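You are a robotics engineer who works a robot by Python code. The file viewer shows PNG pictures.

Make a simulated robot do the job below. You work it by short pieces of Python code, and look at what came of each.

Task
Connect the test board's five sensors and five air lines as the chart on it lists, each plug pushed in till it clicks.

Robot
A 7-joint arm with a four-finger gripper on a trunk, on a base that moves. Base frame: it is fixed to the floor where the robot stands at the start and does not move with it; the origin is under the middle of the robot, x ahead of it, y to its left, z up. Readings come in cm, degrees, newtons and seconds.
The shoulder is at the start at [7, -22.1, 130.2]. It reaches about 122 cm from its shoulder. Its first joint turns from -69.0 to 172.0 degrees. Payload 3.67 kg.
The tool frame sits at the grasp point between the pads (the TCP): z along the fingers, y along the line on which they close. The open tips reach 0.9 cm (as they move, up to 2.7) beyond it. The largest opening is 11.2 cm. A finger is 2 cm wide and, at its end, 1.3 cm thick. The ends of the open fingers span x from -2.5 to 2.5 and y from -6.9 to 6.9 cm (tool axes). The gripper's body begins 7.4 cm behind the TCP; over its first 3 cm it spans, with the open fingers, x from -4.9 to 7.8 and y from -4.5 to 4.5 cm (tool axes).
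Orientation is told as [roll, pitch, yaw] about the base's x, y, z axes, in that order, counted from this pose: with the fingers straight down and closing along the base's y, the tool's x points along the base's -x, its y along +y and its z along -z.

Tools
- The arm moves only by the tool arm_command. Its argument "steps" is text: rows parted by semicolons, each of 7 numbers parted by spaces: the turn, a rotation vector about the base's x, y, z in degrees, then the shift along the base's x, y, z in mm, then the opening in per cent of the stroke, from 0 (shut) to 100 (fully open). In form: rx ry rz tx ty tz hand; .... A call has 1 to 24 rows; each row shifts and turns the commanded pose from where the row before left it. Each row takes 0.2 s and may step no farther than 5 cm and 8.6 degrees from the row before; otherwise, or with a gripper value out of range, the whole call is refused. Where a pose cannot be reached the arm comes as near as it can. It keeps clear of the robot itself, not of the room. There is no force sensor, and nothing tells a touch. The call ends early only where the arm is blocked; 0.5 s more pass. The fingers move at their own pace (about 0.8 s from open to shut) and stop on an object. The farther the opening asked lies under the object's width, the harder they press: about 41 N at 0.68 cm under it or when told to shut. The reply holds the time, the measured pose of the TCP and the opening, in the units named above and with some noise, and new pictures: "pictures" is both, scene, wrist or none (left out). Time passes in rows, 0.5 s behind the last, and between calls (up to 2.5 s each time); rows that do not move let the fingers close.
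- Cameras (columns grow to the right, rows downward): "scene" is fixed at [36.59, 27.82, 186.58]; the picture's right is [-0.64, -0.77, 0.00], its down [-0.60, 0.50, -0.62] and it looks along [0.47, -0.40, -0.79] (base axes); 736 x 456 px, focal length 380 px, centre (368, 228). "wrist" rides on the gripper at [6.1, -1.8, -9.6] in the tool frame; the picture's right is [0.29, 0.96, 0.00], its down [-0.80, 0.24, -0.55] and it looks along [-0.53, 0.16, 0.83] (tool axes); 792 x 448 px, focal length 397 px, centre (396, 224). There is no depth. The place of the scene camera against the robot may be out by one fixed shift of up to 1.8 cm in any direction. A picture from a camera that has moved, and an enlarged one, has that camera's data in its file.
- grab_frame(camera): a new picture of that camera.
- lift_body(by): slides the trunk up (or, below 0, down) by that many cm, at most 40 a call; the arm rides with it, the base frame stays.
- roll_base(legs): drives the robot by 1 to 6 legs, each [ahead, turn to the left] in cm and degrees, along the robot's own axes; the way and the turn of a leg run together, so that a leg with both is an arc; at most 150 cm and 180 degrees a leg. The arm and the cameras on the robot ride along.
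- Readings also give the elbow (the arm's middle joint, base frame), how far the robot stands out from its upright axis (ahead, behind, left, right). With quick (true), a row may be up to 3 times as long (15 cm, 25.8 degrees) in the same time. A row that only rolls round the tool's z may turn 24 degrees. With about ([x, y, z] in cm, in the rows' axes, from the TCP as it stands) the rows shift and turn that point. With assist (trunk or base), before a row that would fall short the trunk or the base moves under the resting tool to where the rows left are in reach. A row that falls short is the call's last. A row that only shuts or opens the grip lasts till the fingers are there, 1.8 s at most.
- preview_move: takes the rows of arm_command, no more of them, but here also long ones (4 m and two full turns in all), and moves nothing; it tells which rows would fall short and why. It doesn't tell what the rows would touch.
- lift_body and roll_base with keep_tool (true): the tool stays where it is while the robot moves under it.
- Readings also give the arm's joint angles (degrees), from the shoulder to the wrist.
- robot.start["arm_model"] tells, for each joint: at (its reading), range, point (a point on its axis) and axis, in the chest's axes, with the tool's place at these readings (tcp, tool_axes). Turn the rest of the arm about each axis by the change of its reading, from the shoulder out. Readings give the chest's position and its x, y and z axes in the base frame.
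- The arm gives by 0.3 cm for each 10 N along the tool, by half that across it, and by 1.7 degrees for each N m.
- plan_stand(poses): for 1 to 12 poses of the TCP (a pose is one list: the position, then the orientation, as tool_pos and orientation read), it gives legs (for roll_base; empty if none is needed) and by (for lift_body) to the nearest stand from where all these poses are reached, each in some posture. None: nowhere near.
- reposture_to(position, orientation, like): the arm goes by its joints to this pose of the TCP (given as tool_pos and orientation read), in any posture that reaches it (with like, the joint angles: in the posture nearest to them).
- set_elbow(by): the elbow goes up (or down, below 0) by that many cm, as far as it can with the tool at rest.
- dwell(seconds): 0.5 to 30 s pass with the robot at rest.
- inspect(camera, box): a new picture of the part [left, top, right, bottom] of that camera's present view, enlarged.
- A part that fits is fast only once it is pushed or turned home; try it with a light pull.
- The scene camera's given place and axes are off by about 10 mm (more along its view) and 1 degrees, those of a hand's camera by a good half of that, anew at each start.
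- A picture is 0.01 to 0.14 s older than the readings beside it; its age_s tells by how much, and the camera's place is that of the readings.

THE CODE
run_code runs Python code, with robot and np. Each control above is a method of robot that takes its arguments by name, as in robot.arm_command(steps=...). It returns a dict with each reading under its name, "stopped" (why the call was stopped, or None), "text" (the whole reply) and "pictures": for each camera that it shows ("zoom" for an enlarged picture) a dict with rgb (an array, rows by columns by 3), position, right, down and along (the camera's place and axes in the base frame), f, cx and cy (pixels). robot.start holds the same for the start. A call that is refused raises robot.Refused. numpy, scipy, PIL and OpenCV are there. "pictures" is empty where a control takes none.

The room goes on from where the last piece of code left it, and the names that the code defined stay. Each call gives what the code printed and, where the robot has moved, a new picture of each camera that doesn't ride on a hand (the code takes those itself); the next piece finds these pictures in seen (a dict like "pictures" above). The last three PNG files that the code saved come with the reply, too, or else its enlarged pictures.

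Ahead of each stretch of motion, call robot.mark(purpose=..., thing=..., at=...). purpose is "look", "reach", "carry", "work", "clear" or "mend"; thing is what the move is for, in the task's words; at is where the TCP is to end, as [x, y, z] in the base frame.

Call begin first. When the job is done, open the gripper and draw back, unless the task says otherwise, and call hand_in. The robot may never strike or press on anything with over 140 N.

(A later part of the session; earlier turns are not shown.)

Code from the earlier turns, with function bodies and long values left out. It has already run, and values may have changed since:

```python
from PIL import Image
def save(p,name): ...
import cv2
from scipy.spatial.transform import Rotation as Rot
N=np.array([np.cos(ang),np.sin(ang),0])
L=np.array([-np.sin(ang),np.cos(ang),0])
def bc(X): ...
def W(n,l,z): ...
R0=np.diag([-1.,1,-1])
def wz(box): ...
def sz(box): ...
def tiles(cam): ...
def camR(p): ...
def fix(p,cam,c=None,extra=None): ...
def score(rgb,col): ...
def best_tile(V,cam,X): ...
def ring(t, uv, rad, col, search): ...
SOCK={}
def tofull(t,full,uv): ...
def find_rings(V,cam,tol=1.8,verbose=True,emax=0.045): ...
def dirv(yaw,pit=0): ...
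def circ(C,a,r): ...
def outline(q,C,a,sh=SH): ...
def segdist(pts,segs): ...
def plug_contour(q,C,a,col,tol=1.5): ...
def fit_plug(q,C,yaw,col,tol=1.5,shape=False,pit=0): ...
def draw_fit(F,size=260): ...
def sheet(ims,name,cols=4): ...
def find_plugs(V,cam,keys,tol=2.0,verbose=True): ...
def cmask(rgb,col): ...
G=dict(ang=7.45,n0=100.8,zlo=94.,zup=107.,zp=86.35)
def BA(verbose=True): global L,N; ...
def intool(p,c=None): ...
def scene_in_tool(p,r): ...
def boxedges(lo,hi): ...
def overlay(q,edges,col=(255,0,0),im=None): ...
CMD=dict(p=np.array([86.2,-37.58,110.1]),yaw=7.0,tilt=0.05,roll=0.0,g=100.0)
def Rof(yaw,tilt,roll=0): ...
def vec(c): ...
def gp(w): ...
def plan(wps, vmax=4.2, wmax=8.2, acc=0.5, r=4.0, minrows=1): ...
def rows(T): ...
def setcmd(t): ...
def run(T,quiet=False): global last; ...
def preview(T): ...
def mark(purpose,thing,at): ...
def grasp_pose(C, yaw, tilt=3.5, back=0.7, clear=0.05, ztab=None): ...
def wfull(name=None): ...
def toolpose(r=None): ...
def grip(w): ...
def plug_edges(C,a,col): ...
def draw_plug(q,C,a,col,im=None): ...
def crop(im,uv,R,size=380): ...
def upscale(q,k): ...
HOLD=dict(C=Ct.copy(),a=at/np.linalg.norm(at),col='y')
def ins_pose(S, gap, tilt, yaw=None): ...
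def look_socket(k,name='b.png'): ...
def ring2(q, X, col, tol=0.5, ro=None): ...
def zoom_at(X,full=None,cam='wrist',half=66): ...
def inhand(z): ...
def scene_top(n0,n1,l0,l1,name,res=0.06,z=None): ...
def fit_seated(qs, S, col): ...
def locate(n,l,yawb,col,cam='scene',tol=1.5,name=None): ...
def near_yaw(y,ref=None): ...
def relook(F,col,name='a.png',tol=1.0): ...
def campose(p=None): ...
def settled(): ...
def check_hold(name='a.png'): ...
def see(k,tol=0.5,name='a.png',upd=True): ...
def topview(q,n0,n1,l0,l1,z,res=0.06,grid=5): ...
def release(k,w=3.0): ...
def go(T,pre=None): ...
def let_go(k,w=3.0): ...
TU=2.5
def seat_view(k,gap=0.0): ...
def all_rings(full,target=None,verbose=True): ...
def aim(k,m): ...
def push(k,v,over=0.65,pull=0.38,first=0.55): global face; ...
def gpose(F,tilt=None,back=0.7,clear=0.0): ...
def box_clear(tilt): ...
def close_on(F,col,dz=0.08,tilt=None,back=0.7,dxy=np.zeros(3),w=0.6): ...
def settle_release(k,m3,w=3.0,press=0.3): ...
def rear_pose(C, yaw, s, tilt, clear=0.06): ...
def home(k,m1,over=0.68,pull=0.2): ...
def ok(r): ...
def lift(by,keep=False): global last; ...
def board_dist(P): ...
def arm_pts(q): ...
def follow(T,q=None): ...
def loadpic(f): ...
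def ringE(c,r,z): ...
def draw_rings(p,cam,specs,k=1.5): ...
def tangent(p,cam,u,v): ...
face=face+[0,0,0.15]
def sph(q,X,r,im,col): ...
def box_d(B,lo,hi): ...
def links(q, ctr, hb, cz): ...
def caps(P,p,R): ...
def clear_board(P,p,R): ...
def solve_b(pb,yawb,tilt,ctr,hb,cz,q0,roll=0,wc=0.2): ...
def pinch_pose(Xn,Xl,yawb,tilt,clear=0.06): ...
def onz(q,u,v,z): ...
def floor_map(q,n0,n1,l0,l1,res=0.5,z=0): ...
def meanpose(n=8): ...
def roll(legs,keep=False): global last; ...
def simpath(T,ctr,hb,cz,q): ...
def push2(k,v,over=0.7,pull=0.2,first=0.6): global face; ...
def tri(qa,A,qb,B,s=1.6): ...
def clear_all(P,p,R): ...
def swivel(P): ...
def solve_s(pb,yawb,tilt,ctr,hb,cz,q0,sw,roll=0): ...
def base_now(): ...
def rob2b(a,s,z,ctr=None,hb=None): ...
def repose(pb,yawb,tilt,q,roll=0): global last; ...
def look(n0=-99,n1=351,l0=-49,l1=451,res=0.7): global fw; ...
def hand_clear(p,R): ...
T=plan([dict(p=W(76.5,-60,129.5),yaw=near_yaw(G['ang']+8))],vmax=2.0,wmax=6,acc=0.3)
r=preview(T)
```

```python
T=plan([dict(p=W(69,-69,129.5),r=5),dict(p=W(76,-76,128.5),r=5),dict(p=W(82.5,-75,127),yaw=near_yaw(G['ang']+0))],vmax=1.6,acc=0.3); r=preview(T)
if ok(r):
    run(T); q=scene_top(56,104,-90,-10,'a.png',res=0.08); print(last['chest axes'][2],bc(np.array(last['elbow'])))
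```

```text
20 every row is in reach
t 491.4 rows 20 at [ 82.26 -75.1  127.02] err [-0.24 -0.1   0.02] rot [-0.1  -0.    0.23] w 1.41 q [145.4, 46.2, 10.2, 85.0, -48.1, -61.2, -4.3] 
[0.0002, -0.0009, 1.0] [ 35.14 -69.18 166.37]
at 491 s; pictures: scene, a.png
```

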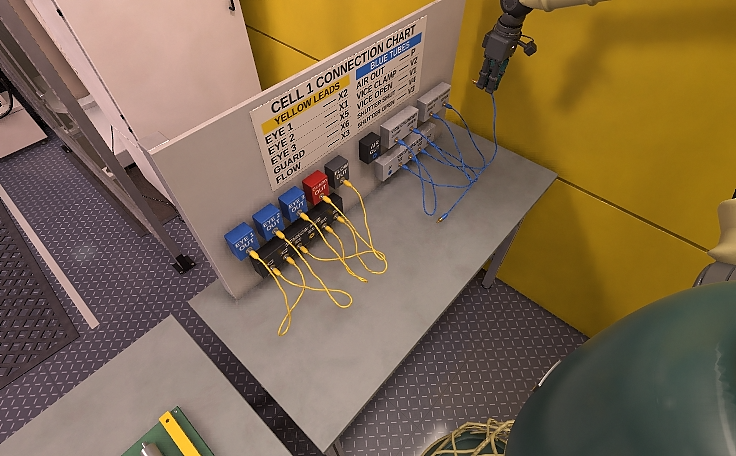

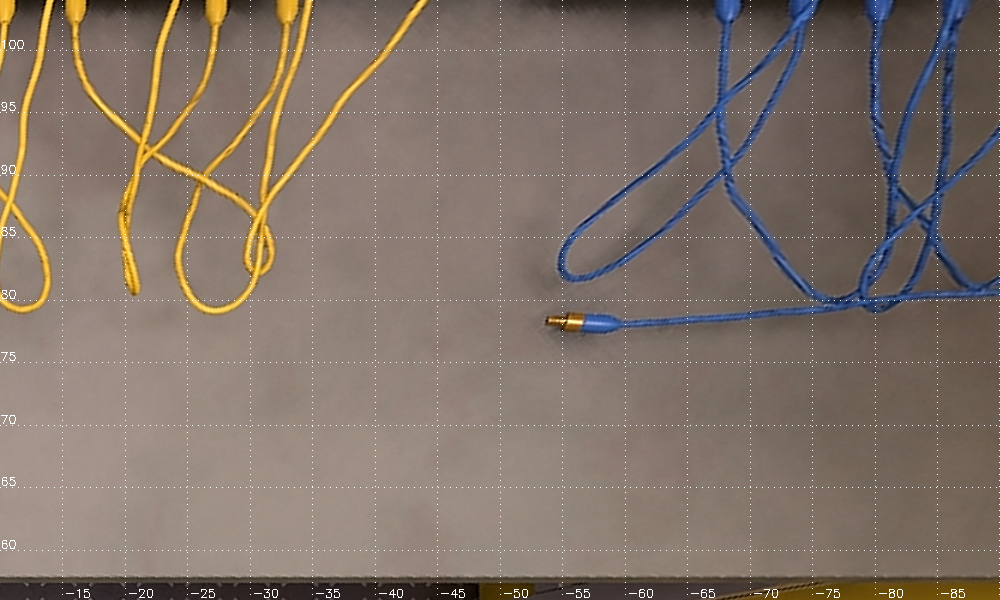

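```python
T=plan([dict(p=W(86.5,-70,127),r=4),dict(p=W(88,-57,126.5),yaw=near_yaw(G['ang']+10))],vmax=1.8,acc=0.3); r=preview(T)
if ok(r):
    run(T); q=scene_top(56,104,-90,-10,'a.png',res=0.08); wfull('b.png')
```

```text
14 every row is in reach
t 495.2 rows 14 at [ 87.69 -57.02 126.53] err [-0.31 -0.02  0.03] rot [-0.03  0.2  -0.17] w 1.41 q [140.9, 35.6, 18.1, 91.6, -45.5, -56.7, 0.5]
at 495 s; pictures: scene, a.png, b.png
```

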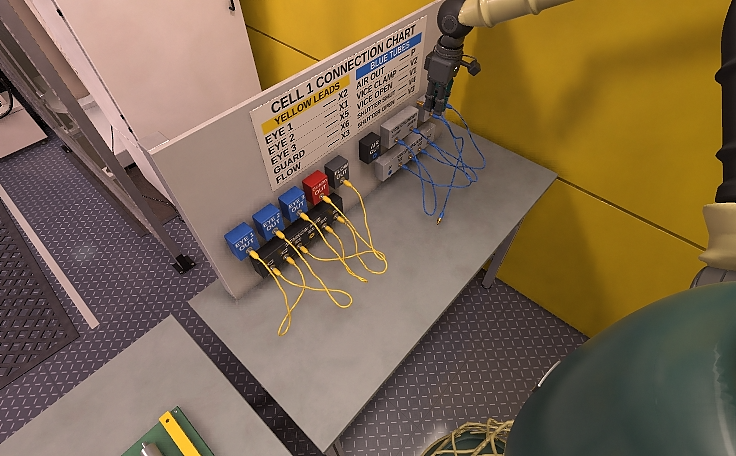

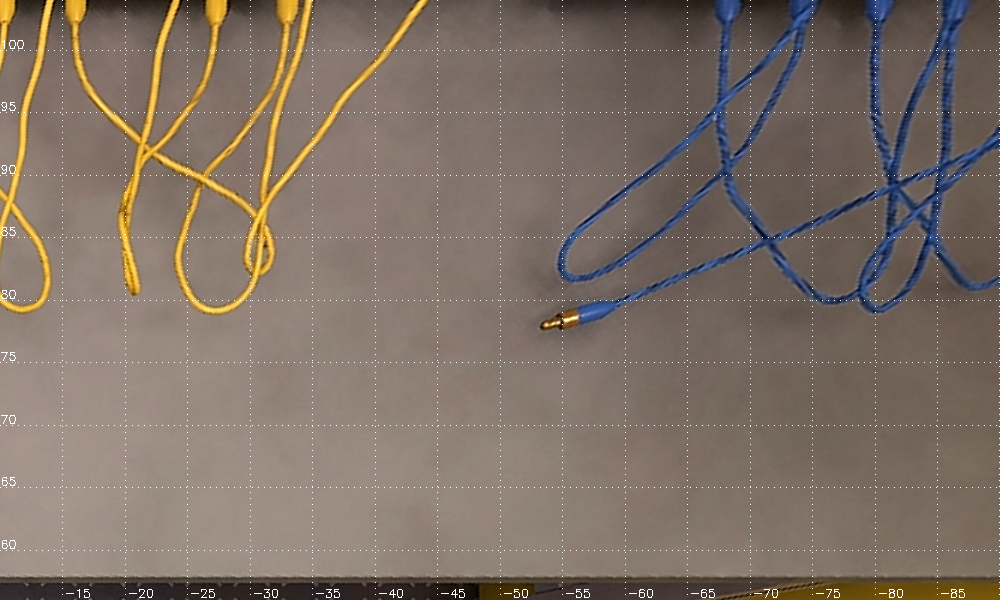

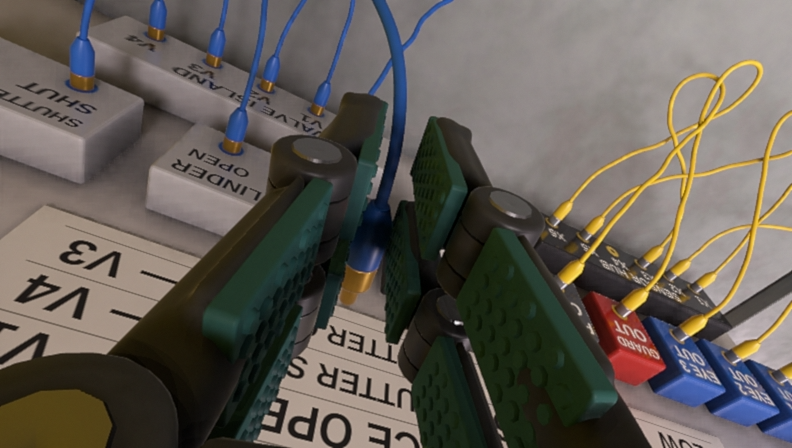

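```python
T=plan([dict(p=W(88.5,-48.5,121),r=4),dict(p=W(88.5,-46.5,113),yaw=near_yaw(G['ang']+5))],vmax=1.6,acc=0.3); r=preview(T)
if ok(r):
    run(T); q=scene_top(56,104,-90,-10,'a.png',res=0.08); save(sz([360,120,520,280]),'b.png')
```

```text
15 every row is in reach
t 498.5 rows 15 at [ 88.25 -46.5  112.93] err [-0.25 -0.   -0.07] rot [0.09 0.11 0.24] w 1.41 q [131.3, 26.7, 17.8, 97.4, -47.2, -41.4, 15.7]
at 499 s; pictures: scene, a.png, b.png
```

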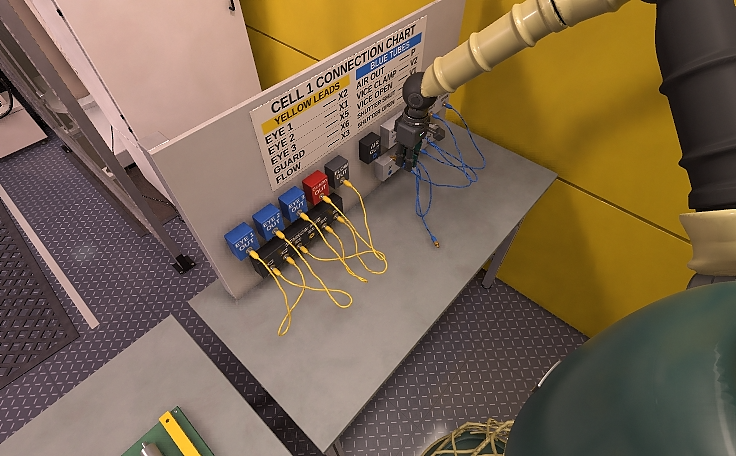

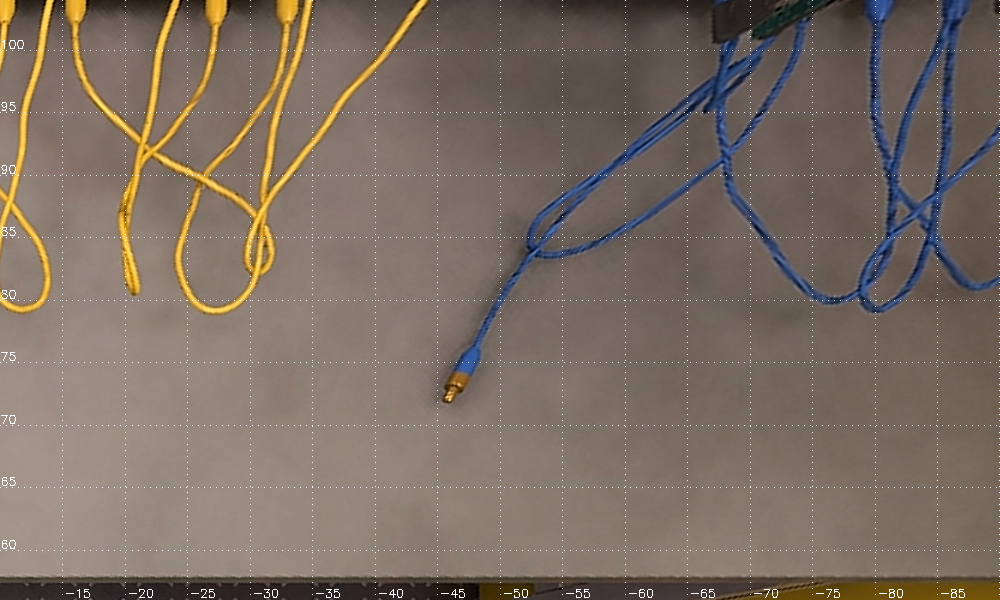

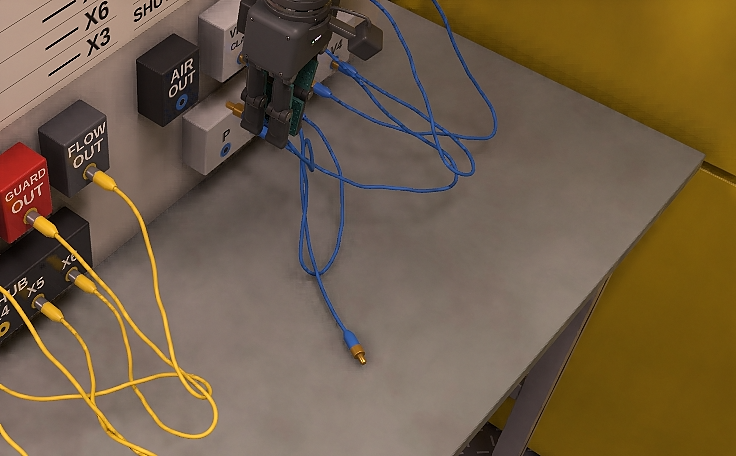

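```python
z1=sz([402,150,442,200]); z2=sz([402,190,447,250]); Image.fromarray(np.vstack([z1['rgb'],z2['rgb']])).save('a.png'); wfull('b.png')
```

```text
at 499 s; pictures: a.png, b.png
```

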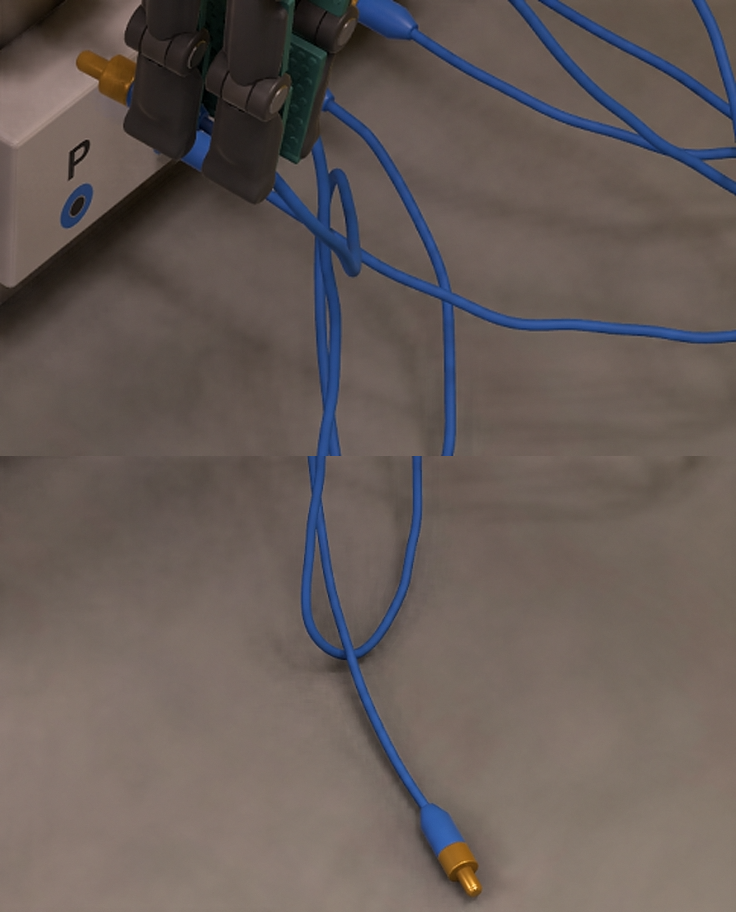

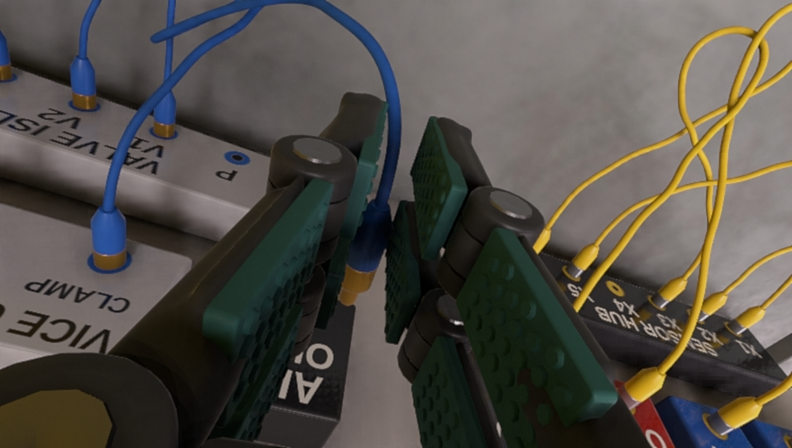

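```python
def rolled(tilt,phi):
    R=Rot.from_rotvec(N*np.radians(phi)).as_matrix()@Rof(G['ang'],tilt); e=Rot.from_matrix(R@R0.T).as_euler('xyz',degrees=True)
    return R,dict(yaw=near_yaw(e[2]),tilt=-e[1],roll=e[0])
k='P'; RP,oP=rolled(5.2,-18); print(oP, np.abs(Rof(oP['yaw'],oP['tilt'],oP['roll'])-RP).max())
pre=SOCK[k]-N*0.6-RP@(HOLD['C']+HOLD['a']*2.3)+N*0.25; print(bc(pre),'wrist',bc(pre-RP[:,2]*22.15))
T=plan([dict(p=W(90,-46.5,101),r=4),dict(p=pre-N*2.0+L*5.5+[0,0,0.6],**oP)],vmax=2.0,wmax=5,acc=0.3); r=preview(T)
if ok(r):
    run(T); q=scene_top(56,104,-90,-10,'a.png',res=0.08); save(sz([360,130,500,270]),'b.png'); wfull('c.png')
```

```text
{'yaw': np.float64(9.475897400342053), 'tilt': np.float64(4.944843659976559), 'roll': np.float64(-18.06956073031658)} 2.220446049250313e-16
[ 94.83 -54.74  95.4 ] wrist [ 92.82 -47.92 116.38]
13 every row is in reach
t 501.9 rows 13 at [ 92.62 -49.15  95.96] err [-0.21  0.09 -0.04] rot [-0.13  0.04  0.11] w 1.41 q [115.5, 7.7, 5.3, 87.0, -54.7, -30.5, 34.7]
at 502 s; pictures: scene, a.png, b.png, c.png
```

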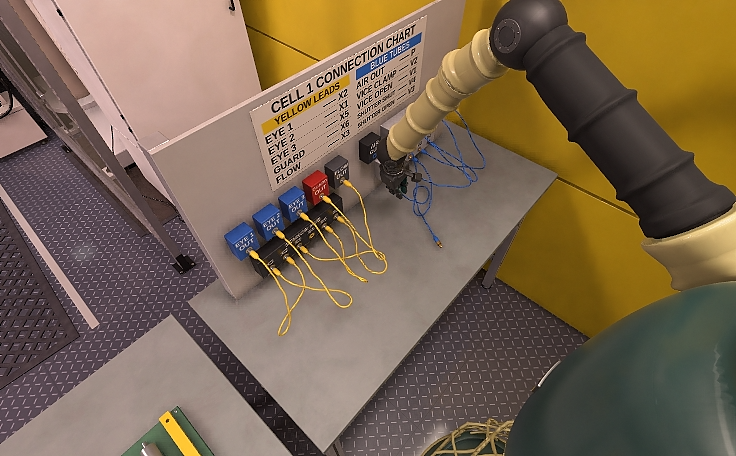

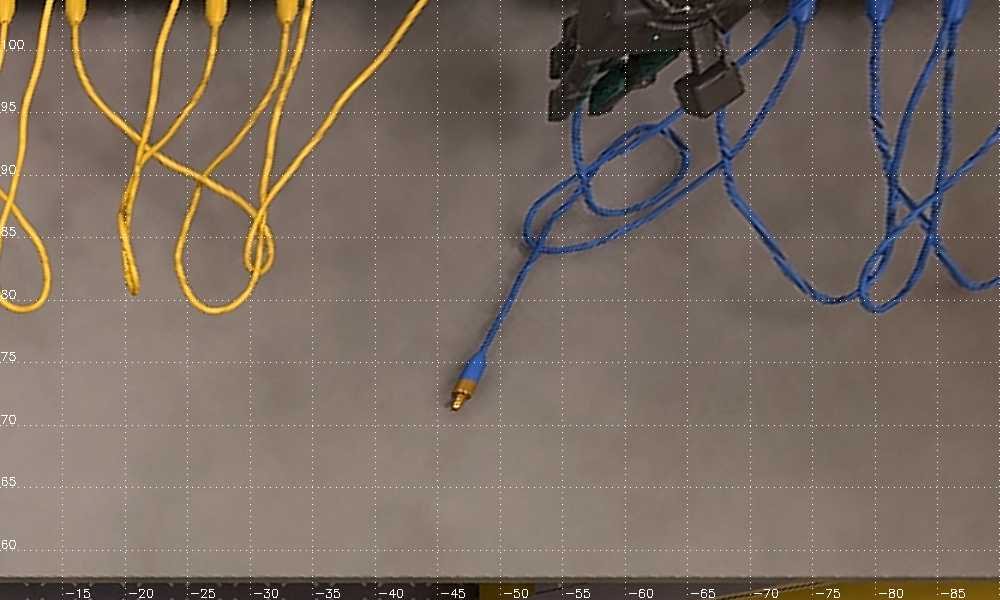

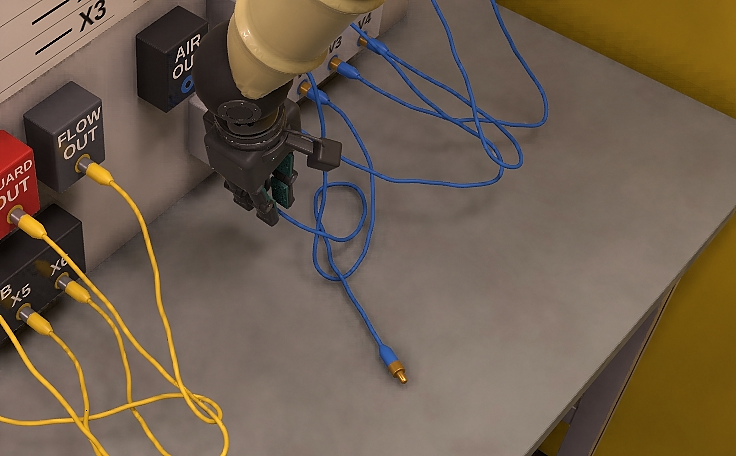

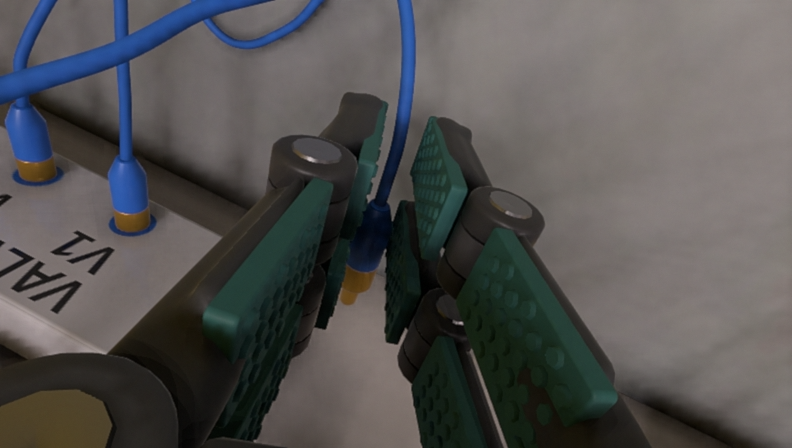

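```python
T=plan([dict(p=pre-N*1.2+L*0.3,r=1.0),dict(p=pre)],vmax=1.3,acc=0.4); r=preview(T)
if ok(r):
    run(T); m=see(k); v=aim(k,m); save(m['full'],'c.png'); save(sz([360,120,470,230]),'b.png')
```

```text
8 every row is in reach
t 503.9 rows 8 at [ 94.57 -54.77  95.39] err [-0.26 -0.03 -0.01] rot [-0.13  0.14  0.01] w 1.41 q [113.1, 12.2, 5.6, 81.2, -53.6, -32.4, 28.0] 
P tip->hole [0.76, 0.03, -0.01] r 0.953 frac 0.36 slip 0.01 gap if in 1.94 side 0.02 ring off [ 0.06 -0.14] lag [-0.39  0.03 -0.13]
['P r0.954 f0.53', 'V1 r0.948 f0.24 (no)', 'V2 r0.961 f0.47 (no)', 'V3 r0.962 f0.46 (no)']
aim [ 0.7   0.   -0.02] d [ 0.05 -0.03  0.06 -0.01 -0.04 -0.01] cal [ 0.34  0.14  0.7   0.94 -0.08 -0.25] {'ang': 7.86, 'n0': 100.94, 'zlo': 93.36, 'zup': 106.36, 'zp': 85.62}
at 504 s; pictures: scene, a.png, c.png, b.png
```

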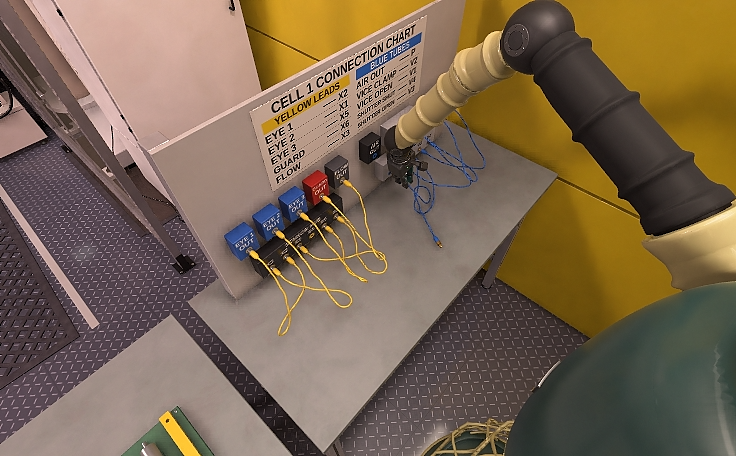

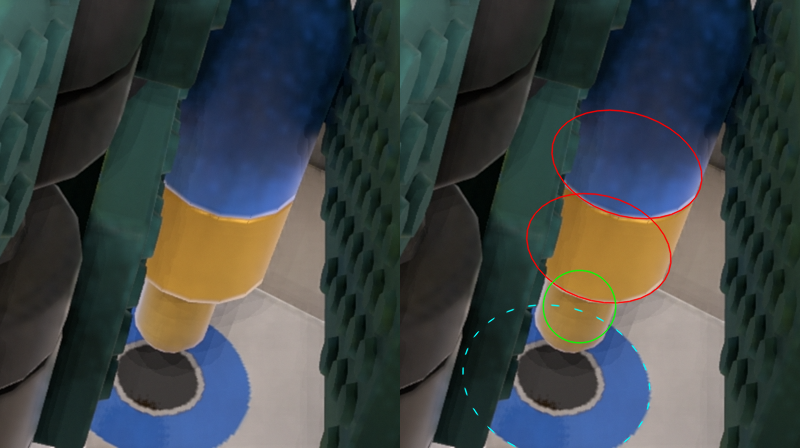

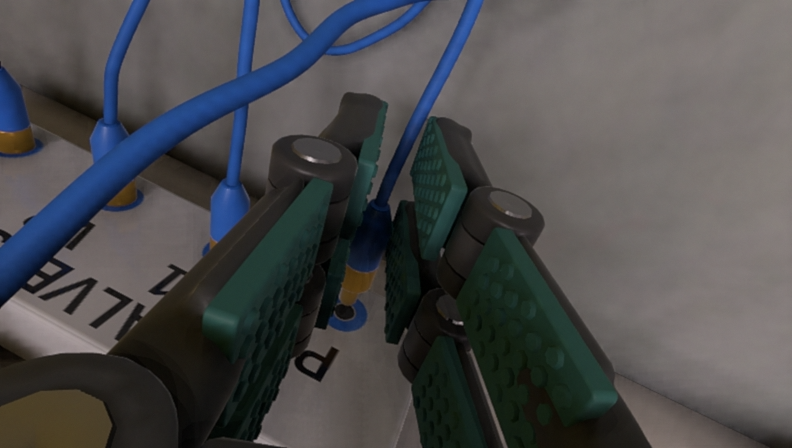

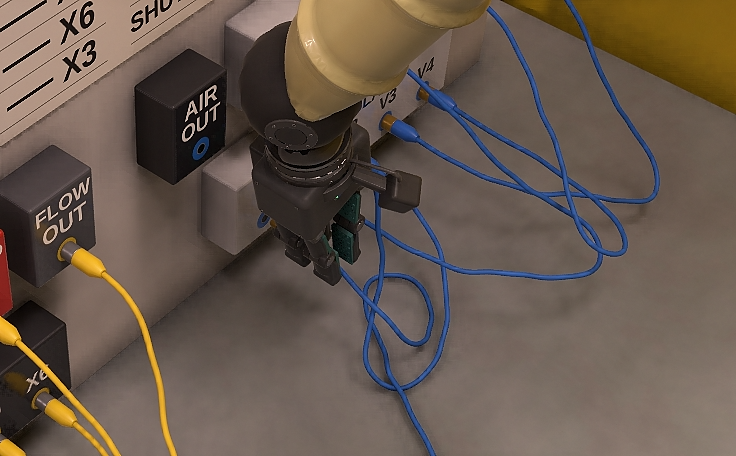

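```python
m=push(k,(v+m['v'])/2+L*0.05+[0,0,0.0],over=0.7,pull=0.2,first=0.6)
```

```text
t 504.9 rows 4 at [ 95.76 -54.73  95.44] err [-0.39 -0.06  0.05] rot [-0.14  0.44 -0.09] w 1.41 q [112.0, 12.3, 6.7, 78.6, -52.6, -34.3, 26.4] 
P tip->hole [-0.52, -0.05, -0.02] r 0.96 frac 0.42 slip -0.06 gap if in 0.66 side -0.04 ring off [0.03 0.02] lag [-0.42  0.03  0.06]
t 506.1 rows 5 at [ 96.6  -54.64  95.42] err [-0.85  0.03  0.03] rot [-0.25  0.74 -0.29] w 1.41 q [111.0, 12.9, 8.2, 76.6, -52.9, -36.3, 25.8] 
P tip->hole [-1.18, -0.04, 0.01] r 0.964 frac 0.42 slip -0.07 gap if in 0.04 side -0.04 ring off [-0.17  0.  ] lag [-1.07 -0.16  0.07]
t 507.0 rows 3 at [ 96.57 -54.65  95.37] err [-0.03  0.02 -0.02] rot [-0.34  0.24 -0.2 ] w 1.41 q [111.5, 12.7, 7.5, 77.6, -53.3, -35.0, 26.7] 
P tip->hole [-1.18, -0.03, 0.01] r 0.958 frac 0.42 slip -0.07 gap if in 0.05 side -0.03 ring off [ 0.07 -0.04] lag [-0.19  0.06 -0.08]
HOLDS 0.008
at 507 s; pictures: scene, a.png
```

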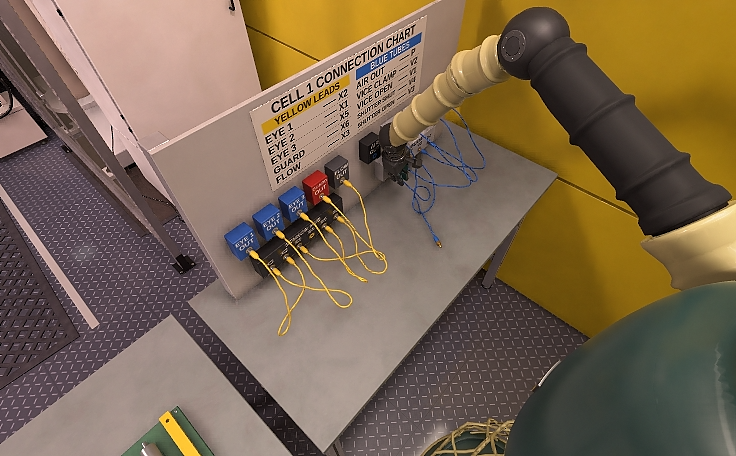

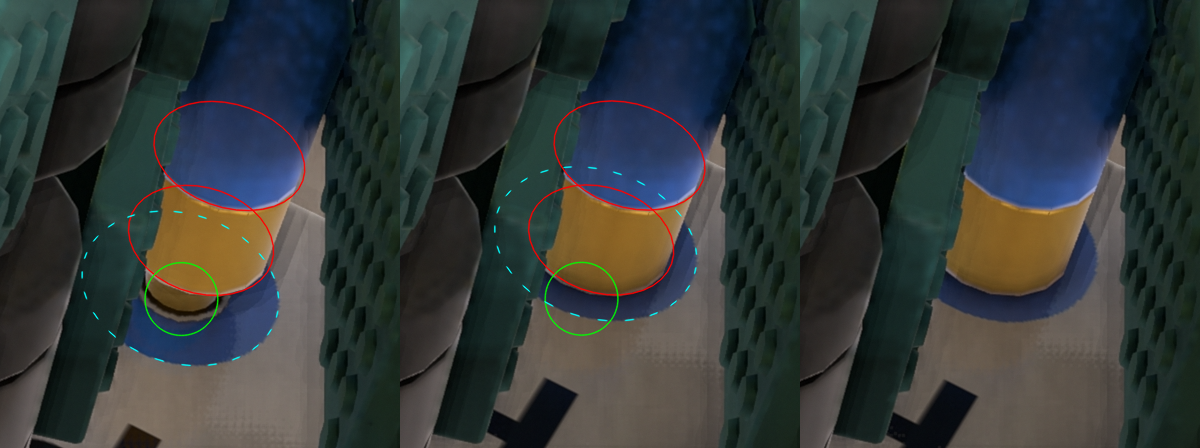

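```python
G['zp']=85.66
F6=locate(73.2,-47.2,160,'b',name='b.png'); z1=sz([404,178,444,228]); Image.fromarray(cv2.resize(z1['rgb'],None,fx=1.6,fy=1.6,interpolation=cv2.INTER_CUBIC)).save('a.png'); wfull('c.png');
```

```text
scene C [ 73.37 -47.19] dir 152.2 R 0.661 err 0.008
at 507 s; pictures: b.png, a.png, c.png
```

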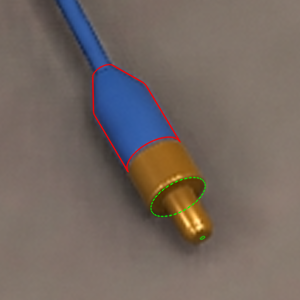

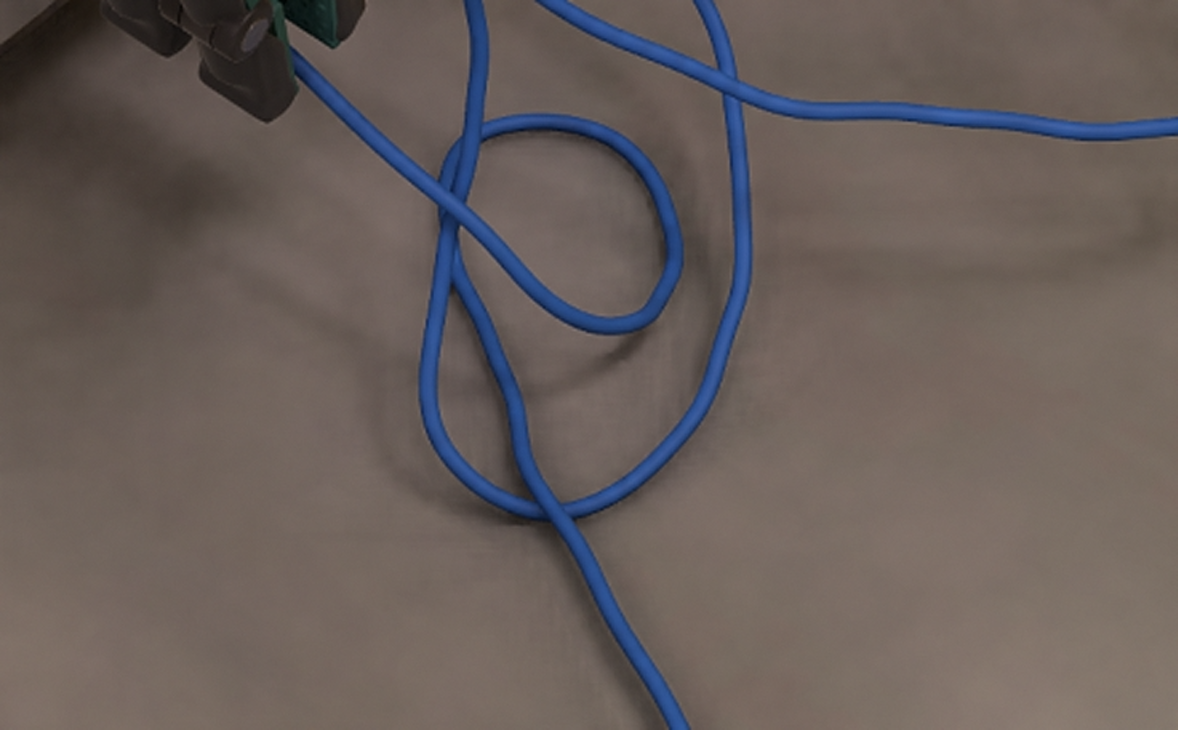

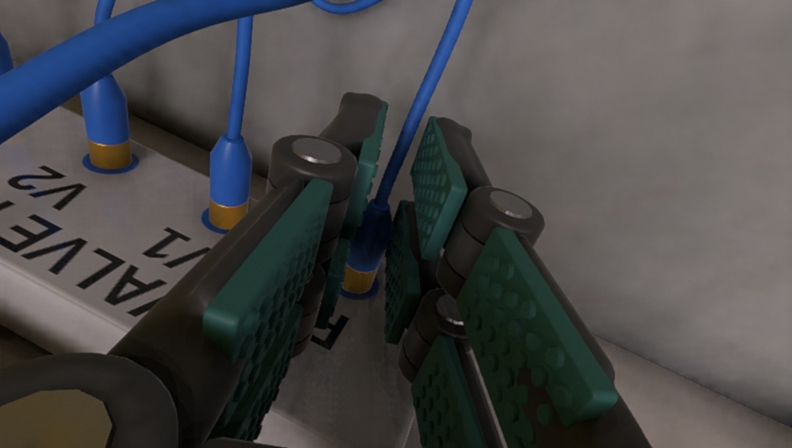

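```python
let_go('P')
hov=gpose(F6,TU,0.6)+[0,0,3.2]; p0=CMD['p'].copy(); upv=-Rof(CMD['yaw'],CMD['tilt'],CMD['roll'])[:,2]
mark('reach','free plug of the P tube',hov)
T=plan([dict(p=p0+upv*3.8-N*1.0,r=1.2),dict(p=W(90,-45.5,102),roll=-6,yaw=CMD['yaw']+8,r=4),dict(p=W(79,-45,101),roll=0,tilt=TU,yaw=near_yaw(G['ang']+90),r=5),dict(p=hov+[0,0,3.5],yaw=near_yaw(F6['yaw'],CMD['yaw']+140),r=2),dict(p=hov)]); r=preview(T); print(len(T))
if ok(r):
    run(T); e=settled(); F6b=relook(F6,'b'); q=scene_top(56,104,-90,-10,'b.png',res=0.08)
```

```text
t 507.7 rows 1 at [ 96.47 -54.68  95.45] err [-0.14 -0.01  0.06] rot [-0.14  0.24 -0.09] w 2.93 q [111.5, 12.7, 7.5, 77.7, -53.3, -34.9, 26.6] 
23 every row is in reach
23
t 512.7 rows 23 at [ 75.8  -48.62  90.93] err [-0.39  0.06  0.1 ] rot [ 0.    0.   -0.03] w 2.93 q [110.5, 42.1, 28.2, 103.7, -79.1, -41.8, -112.7] 
settled err [-0.36  0.11  0.05] rot [0.04 0.08 0.05]
wrist C [ 73.35 -47.11] moved [-0.02  0.08] dir 152.3 R 0.679 err 0.005
at 513 s; pictures: scene, a.png, b.png
```

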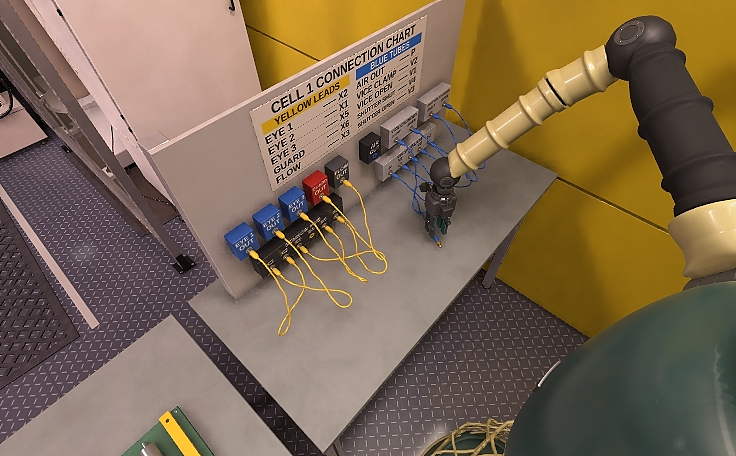

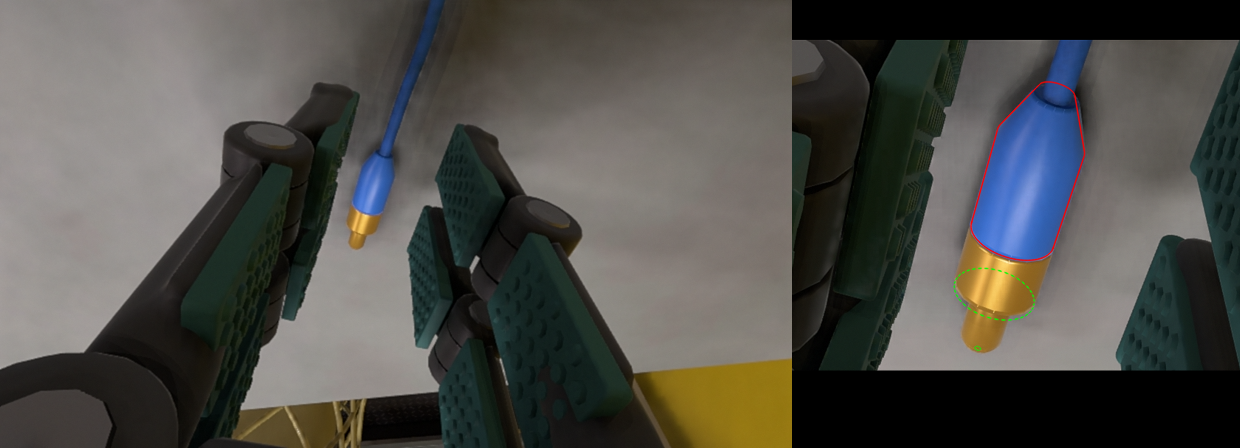

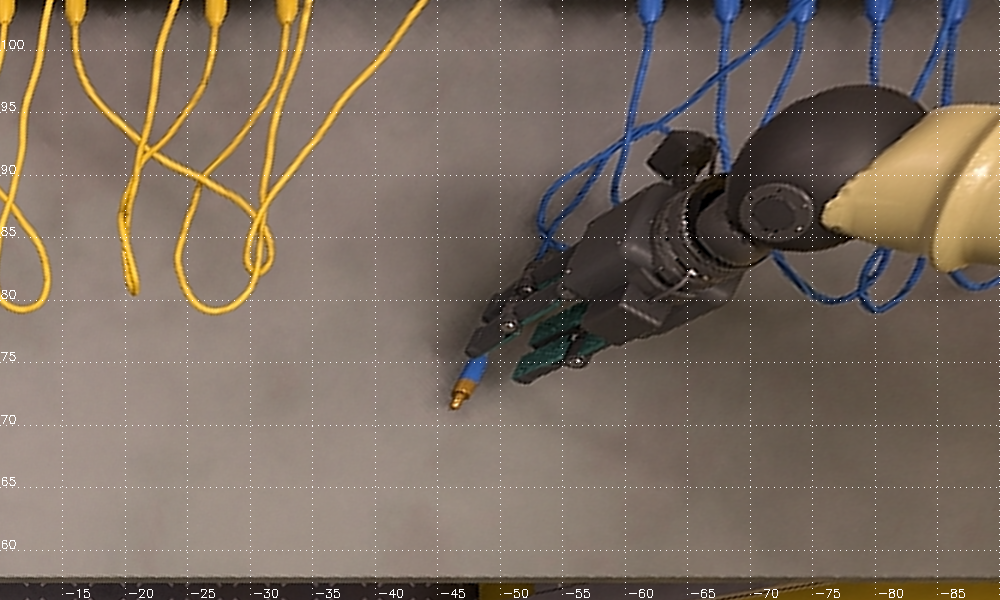

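```python
F=dict(C=F6b['C']-np.r_[e[:2],0],yaw=F6b['yaw'])
close_on(F,'b',dz=0.1,tilt=TU,back=0.6); check_hold('b.png')
if 1.3<last['grip_width']<1.5:
    k='AIR'; tl=TU+0.5
    pre=ins_pose(SOCK[k],0.6,tl)+N*0.35
    mark('carry','plug of the P tube to AIR OUT',pre)
    y0=CMD['yaw']; yE=near_yaw(G['ang'],y0-150)
    T=plan([dict(p=W(74.5,-45,95),yaw=y0-25,r=4),dict(p=W(77,-41.5,104),yaw=y0-90,r=6),dict(p=pre-N*8+L*2,yaw=yE,tilt=tl)],vmax=2.6,acc=0.4); r=preview(T); print(len(T))
    if ok(r):
        run(T); save(sz([365,130,485,260]),'a.png')
```

```text
t 514.0 rows 4 at [ 76.32 -48.69  87.88] err [-0.22  0.02  0.15] rot [0.   0.   0.01] w 1.39 q [107.2, 40.8, 28.5, 101.1, -79.6, -39.9, -113.0] 
in-hand z measured 2.28 if tips on table 2.26
in hand [-3.27  0.    2.28] shift 0.18
21 every row is in reach
21
t 518.7 rows 21 at [ 86.71 -45.2  108.56] err [-0.29 -0.11  0.11] rot [-0.1   0.4   0.13] w 1.39 q [127.9, 26.0, 18.3, 98.5, -50.1, -40.0, 24.3]
at 519 s; pictures: scene, b.png, a.png
```

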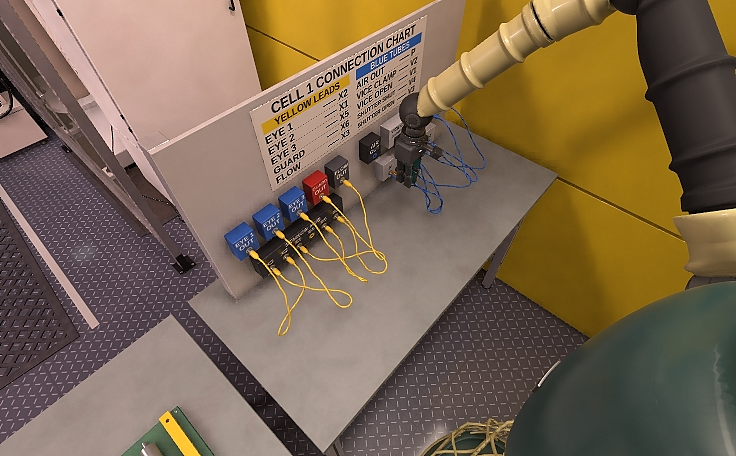

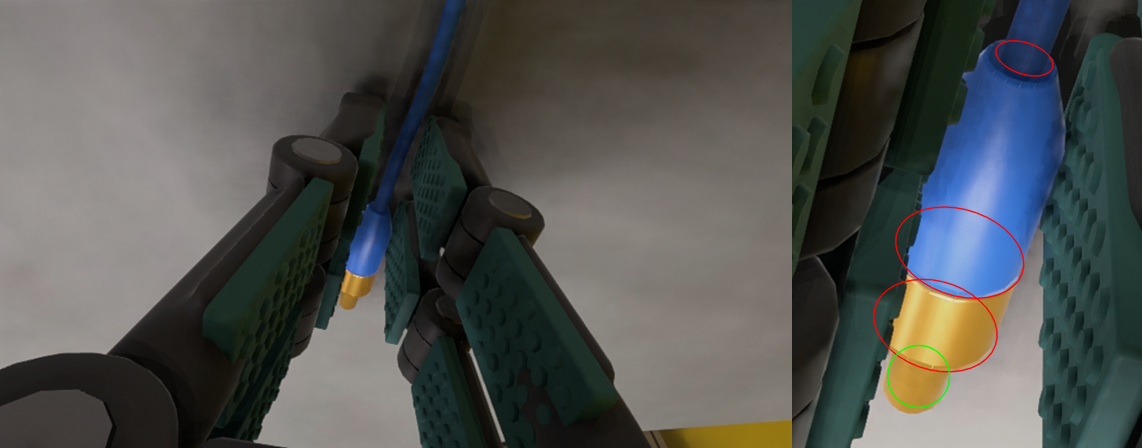

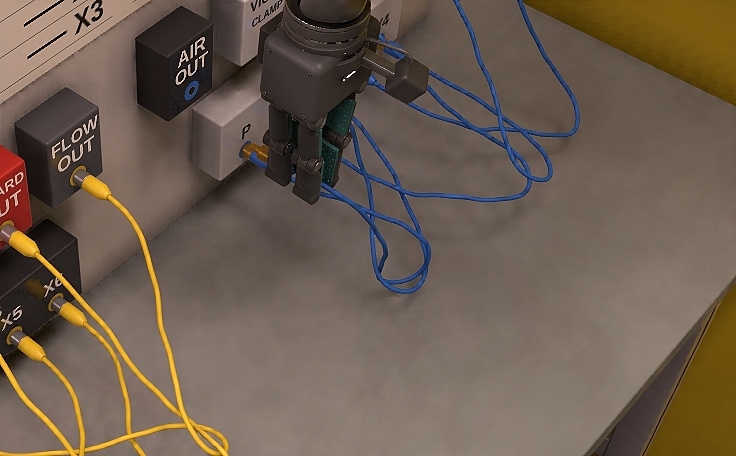

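```python
T=plan([dict(p=pre-N*2,r=1.5),dict(p=pre)],vmax=2.0,acc=0.35); run(T); m=see(k); v=aim(k,m); save(sz([365,130,485,260]),'b.png')
```

```text
t 520.4 rows 7 at [ 94.61 -47.05 108.6 ] err [-0.38  0.04  0.15] rot [ 0.1  -0.1   0.14] w 1.39 q [121.3, 25.2, 23.1, 84.6, -46.5, -46.4, 17.5] 
AIR tip->hole [0.42, -0.02, -0.08] r 0.956 frac 0.51 slip 0.01 gap if in 1.52 side -0.03 ring off [-0.07 -0.05] lag [-0.18 -0.06  0.04]
['X3 r0.958 f0.57 (no)', 'X4 r0.961 f0.99', 'X5 r0.954 f0.71', 'X6 r0.954 f0.72', 'P r0.962 f0.72', 'V1 r0.958 f0.72', 'V2 r0.952 f0.53 (no)', 'FLOW r0.954 f0.72', 'AIR r0.955 f0.51', 'CLAMP r0.955 f0.71']
aim [ 0.47 -0.01 -0.13] d [-0.04  0.03  0.07  0.05 -0.02  0.05] cal [ 0.34  0.14  0.7   0.94 -0.09 -0.25] {'ang': 7.86, 'n0': 100.94, 'zlo': 93.36, 'zup': 106.36, 'zp': 85.62}
at 520 s; pictures: scene, a.png, b.png
```

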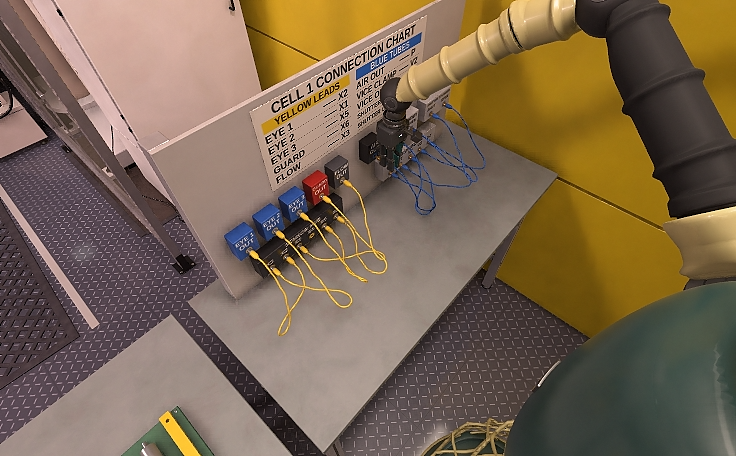

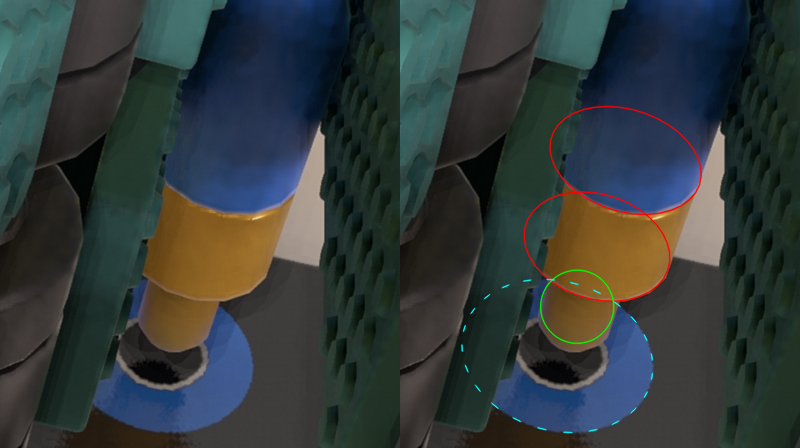

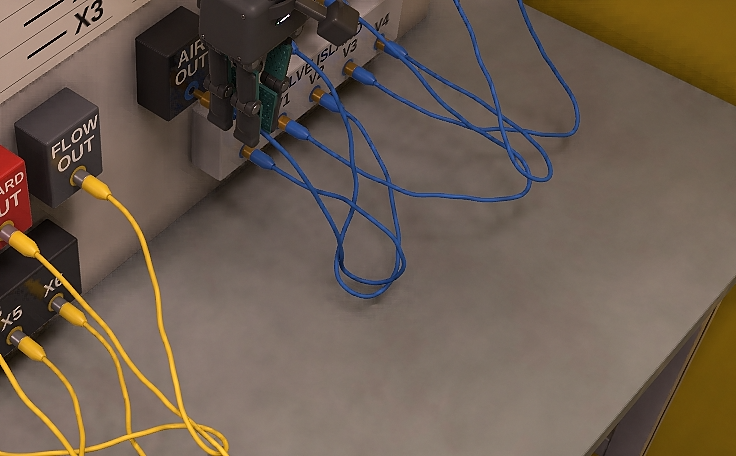

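```python
m=push(k,(v+m['v'])/2+[0,0,0.04]+L*0.01,over=0.7,pull=0.2,first=0.6)
```

```text
t 521.4 rows 4 at [ 95.71 -47.09 108.49] err [-0.33 -0.    0.11] rot [-0.1   0.1   0.33] w 1.39 q [120.4, 24.9, 23.5, 82.9, -45.9, -47.2, 16.7] 
AIR tip->hole [-0.36, 0.02, 0.04] r 0.956 frac 0.43 slip 0.01 gap if in 0.88 side 0.03 ring off [ 0.03 -0.01] lag [-0.44 -0.02  0.04]
t 522.5 rows 5 at [ 96.61 -47.05 108.39] err [-0.73  0.04  0.01] rot [-0.1   0.7   0.13] w 1.39 q [119.2, 24.1, 24.2, 80.5, -44.9, -48.8, 15.7] 
AIR tip->hole [-1.44, -0.08, 0.32] r 0.988 frac 0.41 slip 0.02 gap if in 0.09 side -0.04 ring off [-0.    0.04] lag [-0.89  0.04  0.08]
t 523.4 rows 3 at [ 96.57 -47.04 108.34] err [ 0.19  0.05 -0.04] rot [ 0.1  -0.2   0.04] w 1.39 q [120.0, 24.4, 23.6, 81.8, -45.4, -47.3, 16.3] 
AIR tip->hole [-1.39, -0.08, 0.28] r 0.984 frac 0.41 slip 0.01 gap if in 0.09 side -0.05 ring off [-0.1   0.02] lag [ 0.04 -0.06  0.  ]
HOLDS 0.001
at 523 s; pictures: scene, a.png
```

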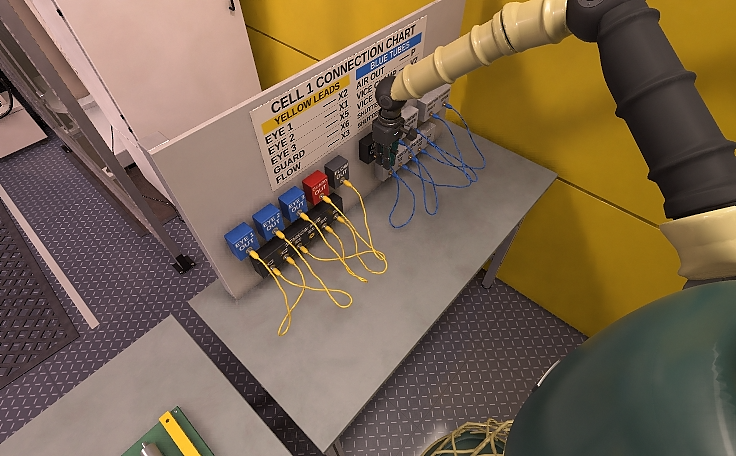

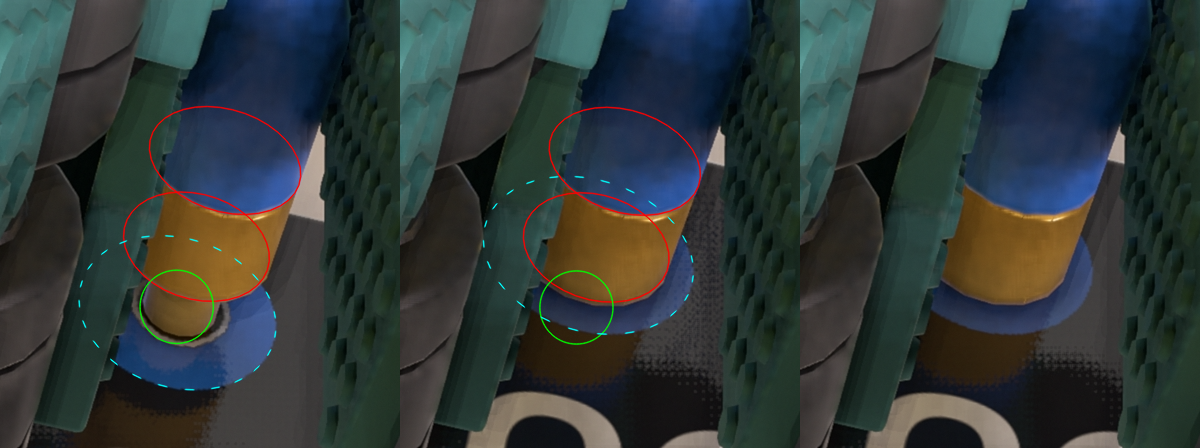

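```python
za=wz([322,255,392,315]); zb_=zoom_at(SOCK['AIR']-N*1.0,cam='scene',half=20)
Image.fromarray(np.hstack([za['rgb'][:,100:700],zb_['rgb'][:448,150:600]])).save('a.png')
```

```text
at 525 s; pictures: a.png
```

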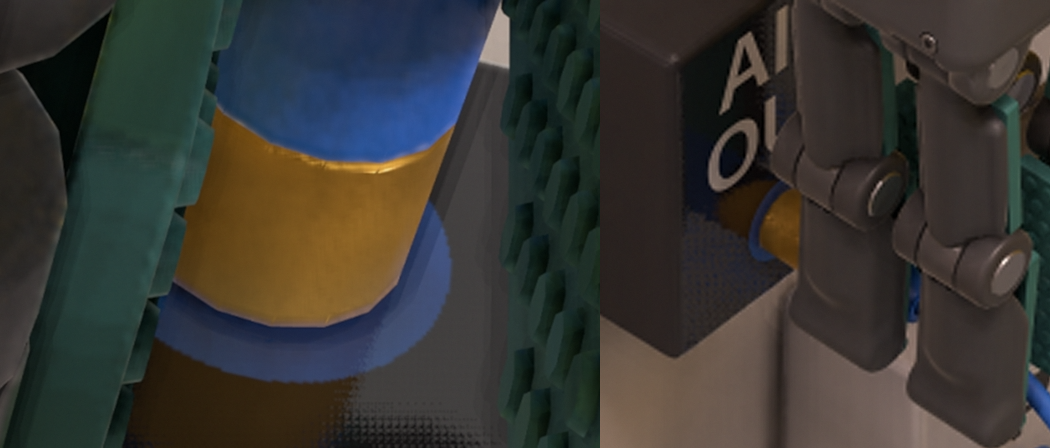

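```python
pn=CMD['p']+N*0.25
run(plan([dict(p=face+N*(1.2+0.95)+[0,0,0.15],tilt=CMD['tilt']+0.6)],vmax=0.4,acc=1)); m2=see(k,name=None); za2=wz([322,255,392,315])
Image.fromarray(np.hstack([za['rgb'][:,100:700],za2['rgb'][:,100:700]])).save('a.png')
```

```text
t 525.6 rows 4 at [ 96.62 -47.01 108.51] err [-0.97  0.08 -0.02] rot [0.1  1.1  0.44] w 1.39 q [119.1, 24.1, 24.2, 80.2, -44.6, -48.7, 15.1] 
AIR tip->hole [-1.23, -0.02, 0.05] r 0.965 frac 0.42 slip -0.1 gap if in 0.04 side -0.02 ring off [ 0.02 -0.02] lag [-1.06 -0.   -0.04]
at 526 s; pictures: scene, a.png
```

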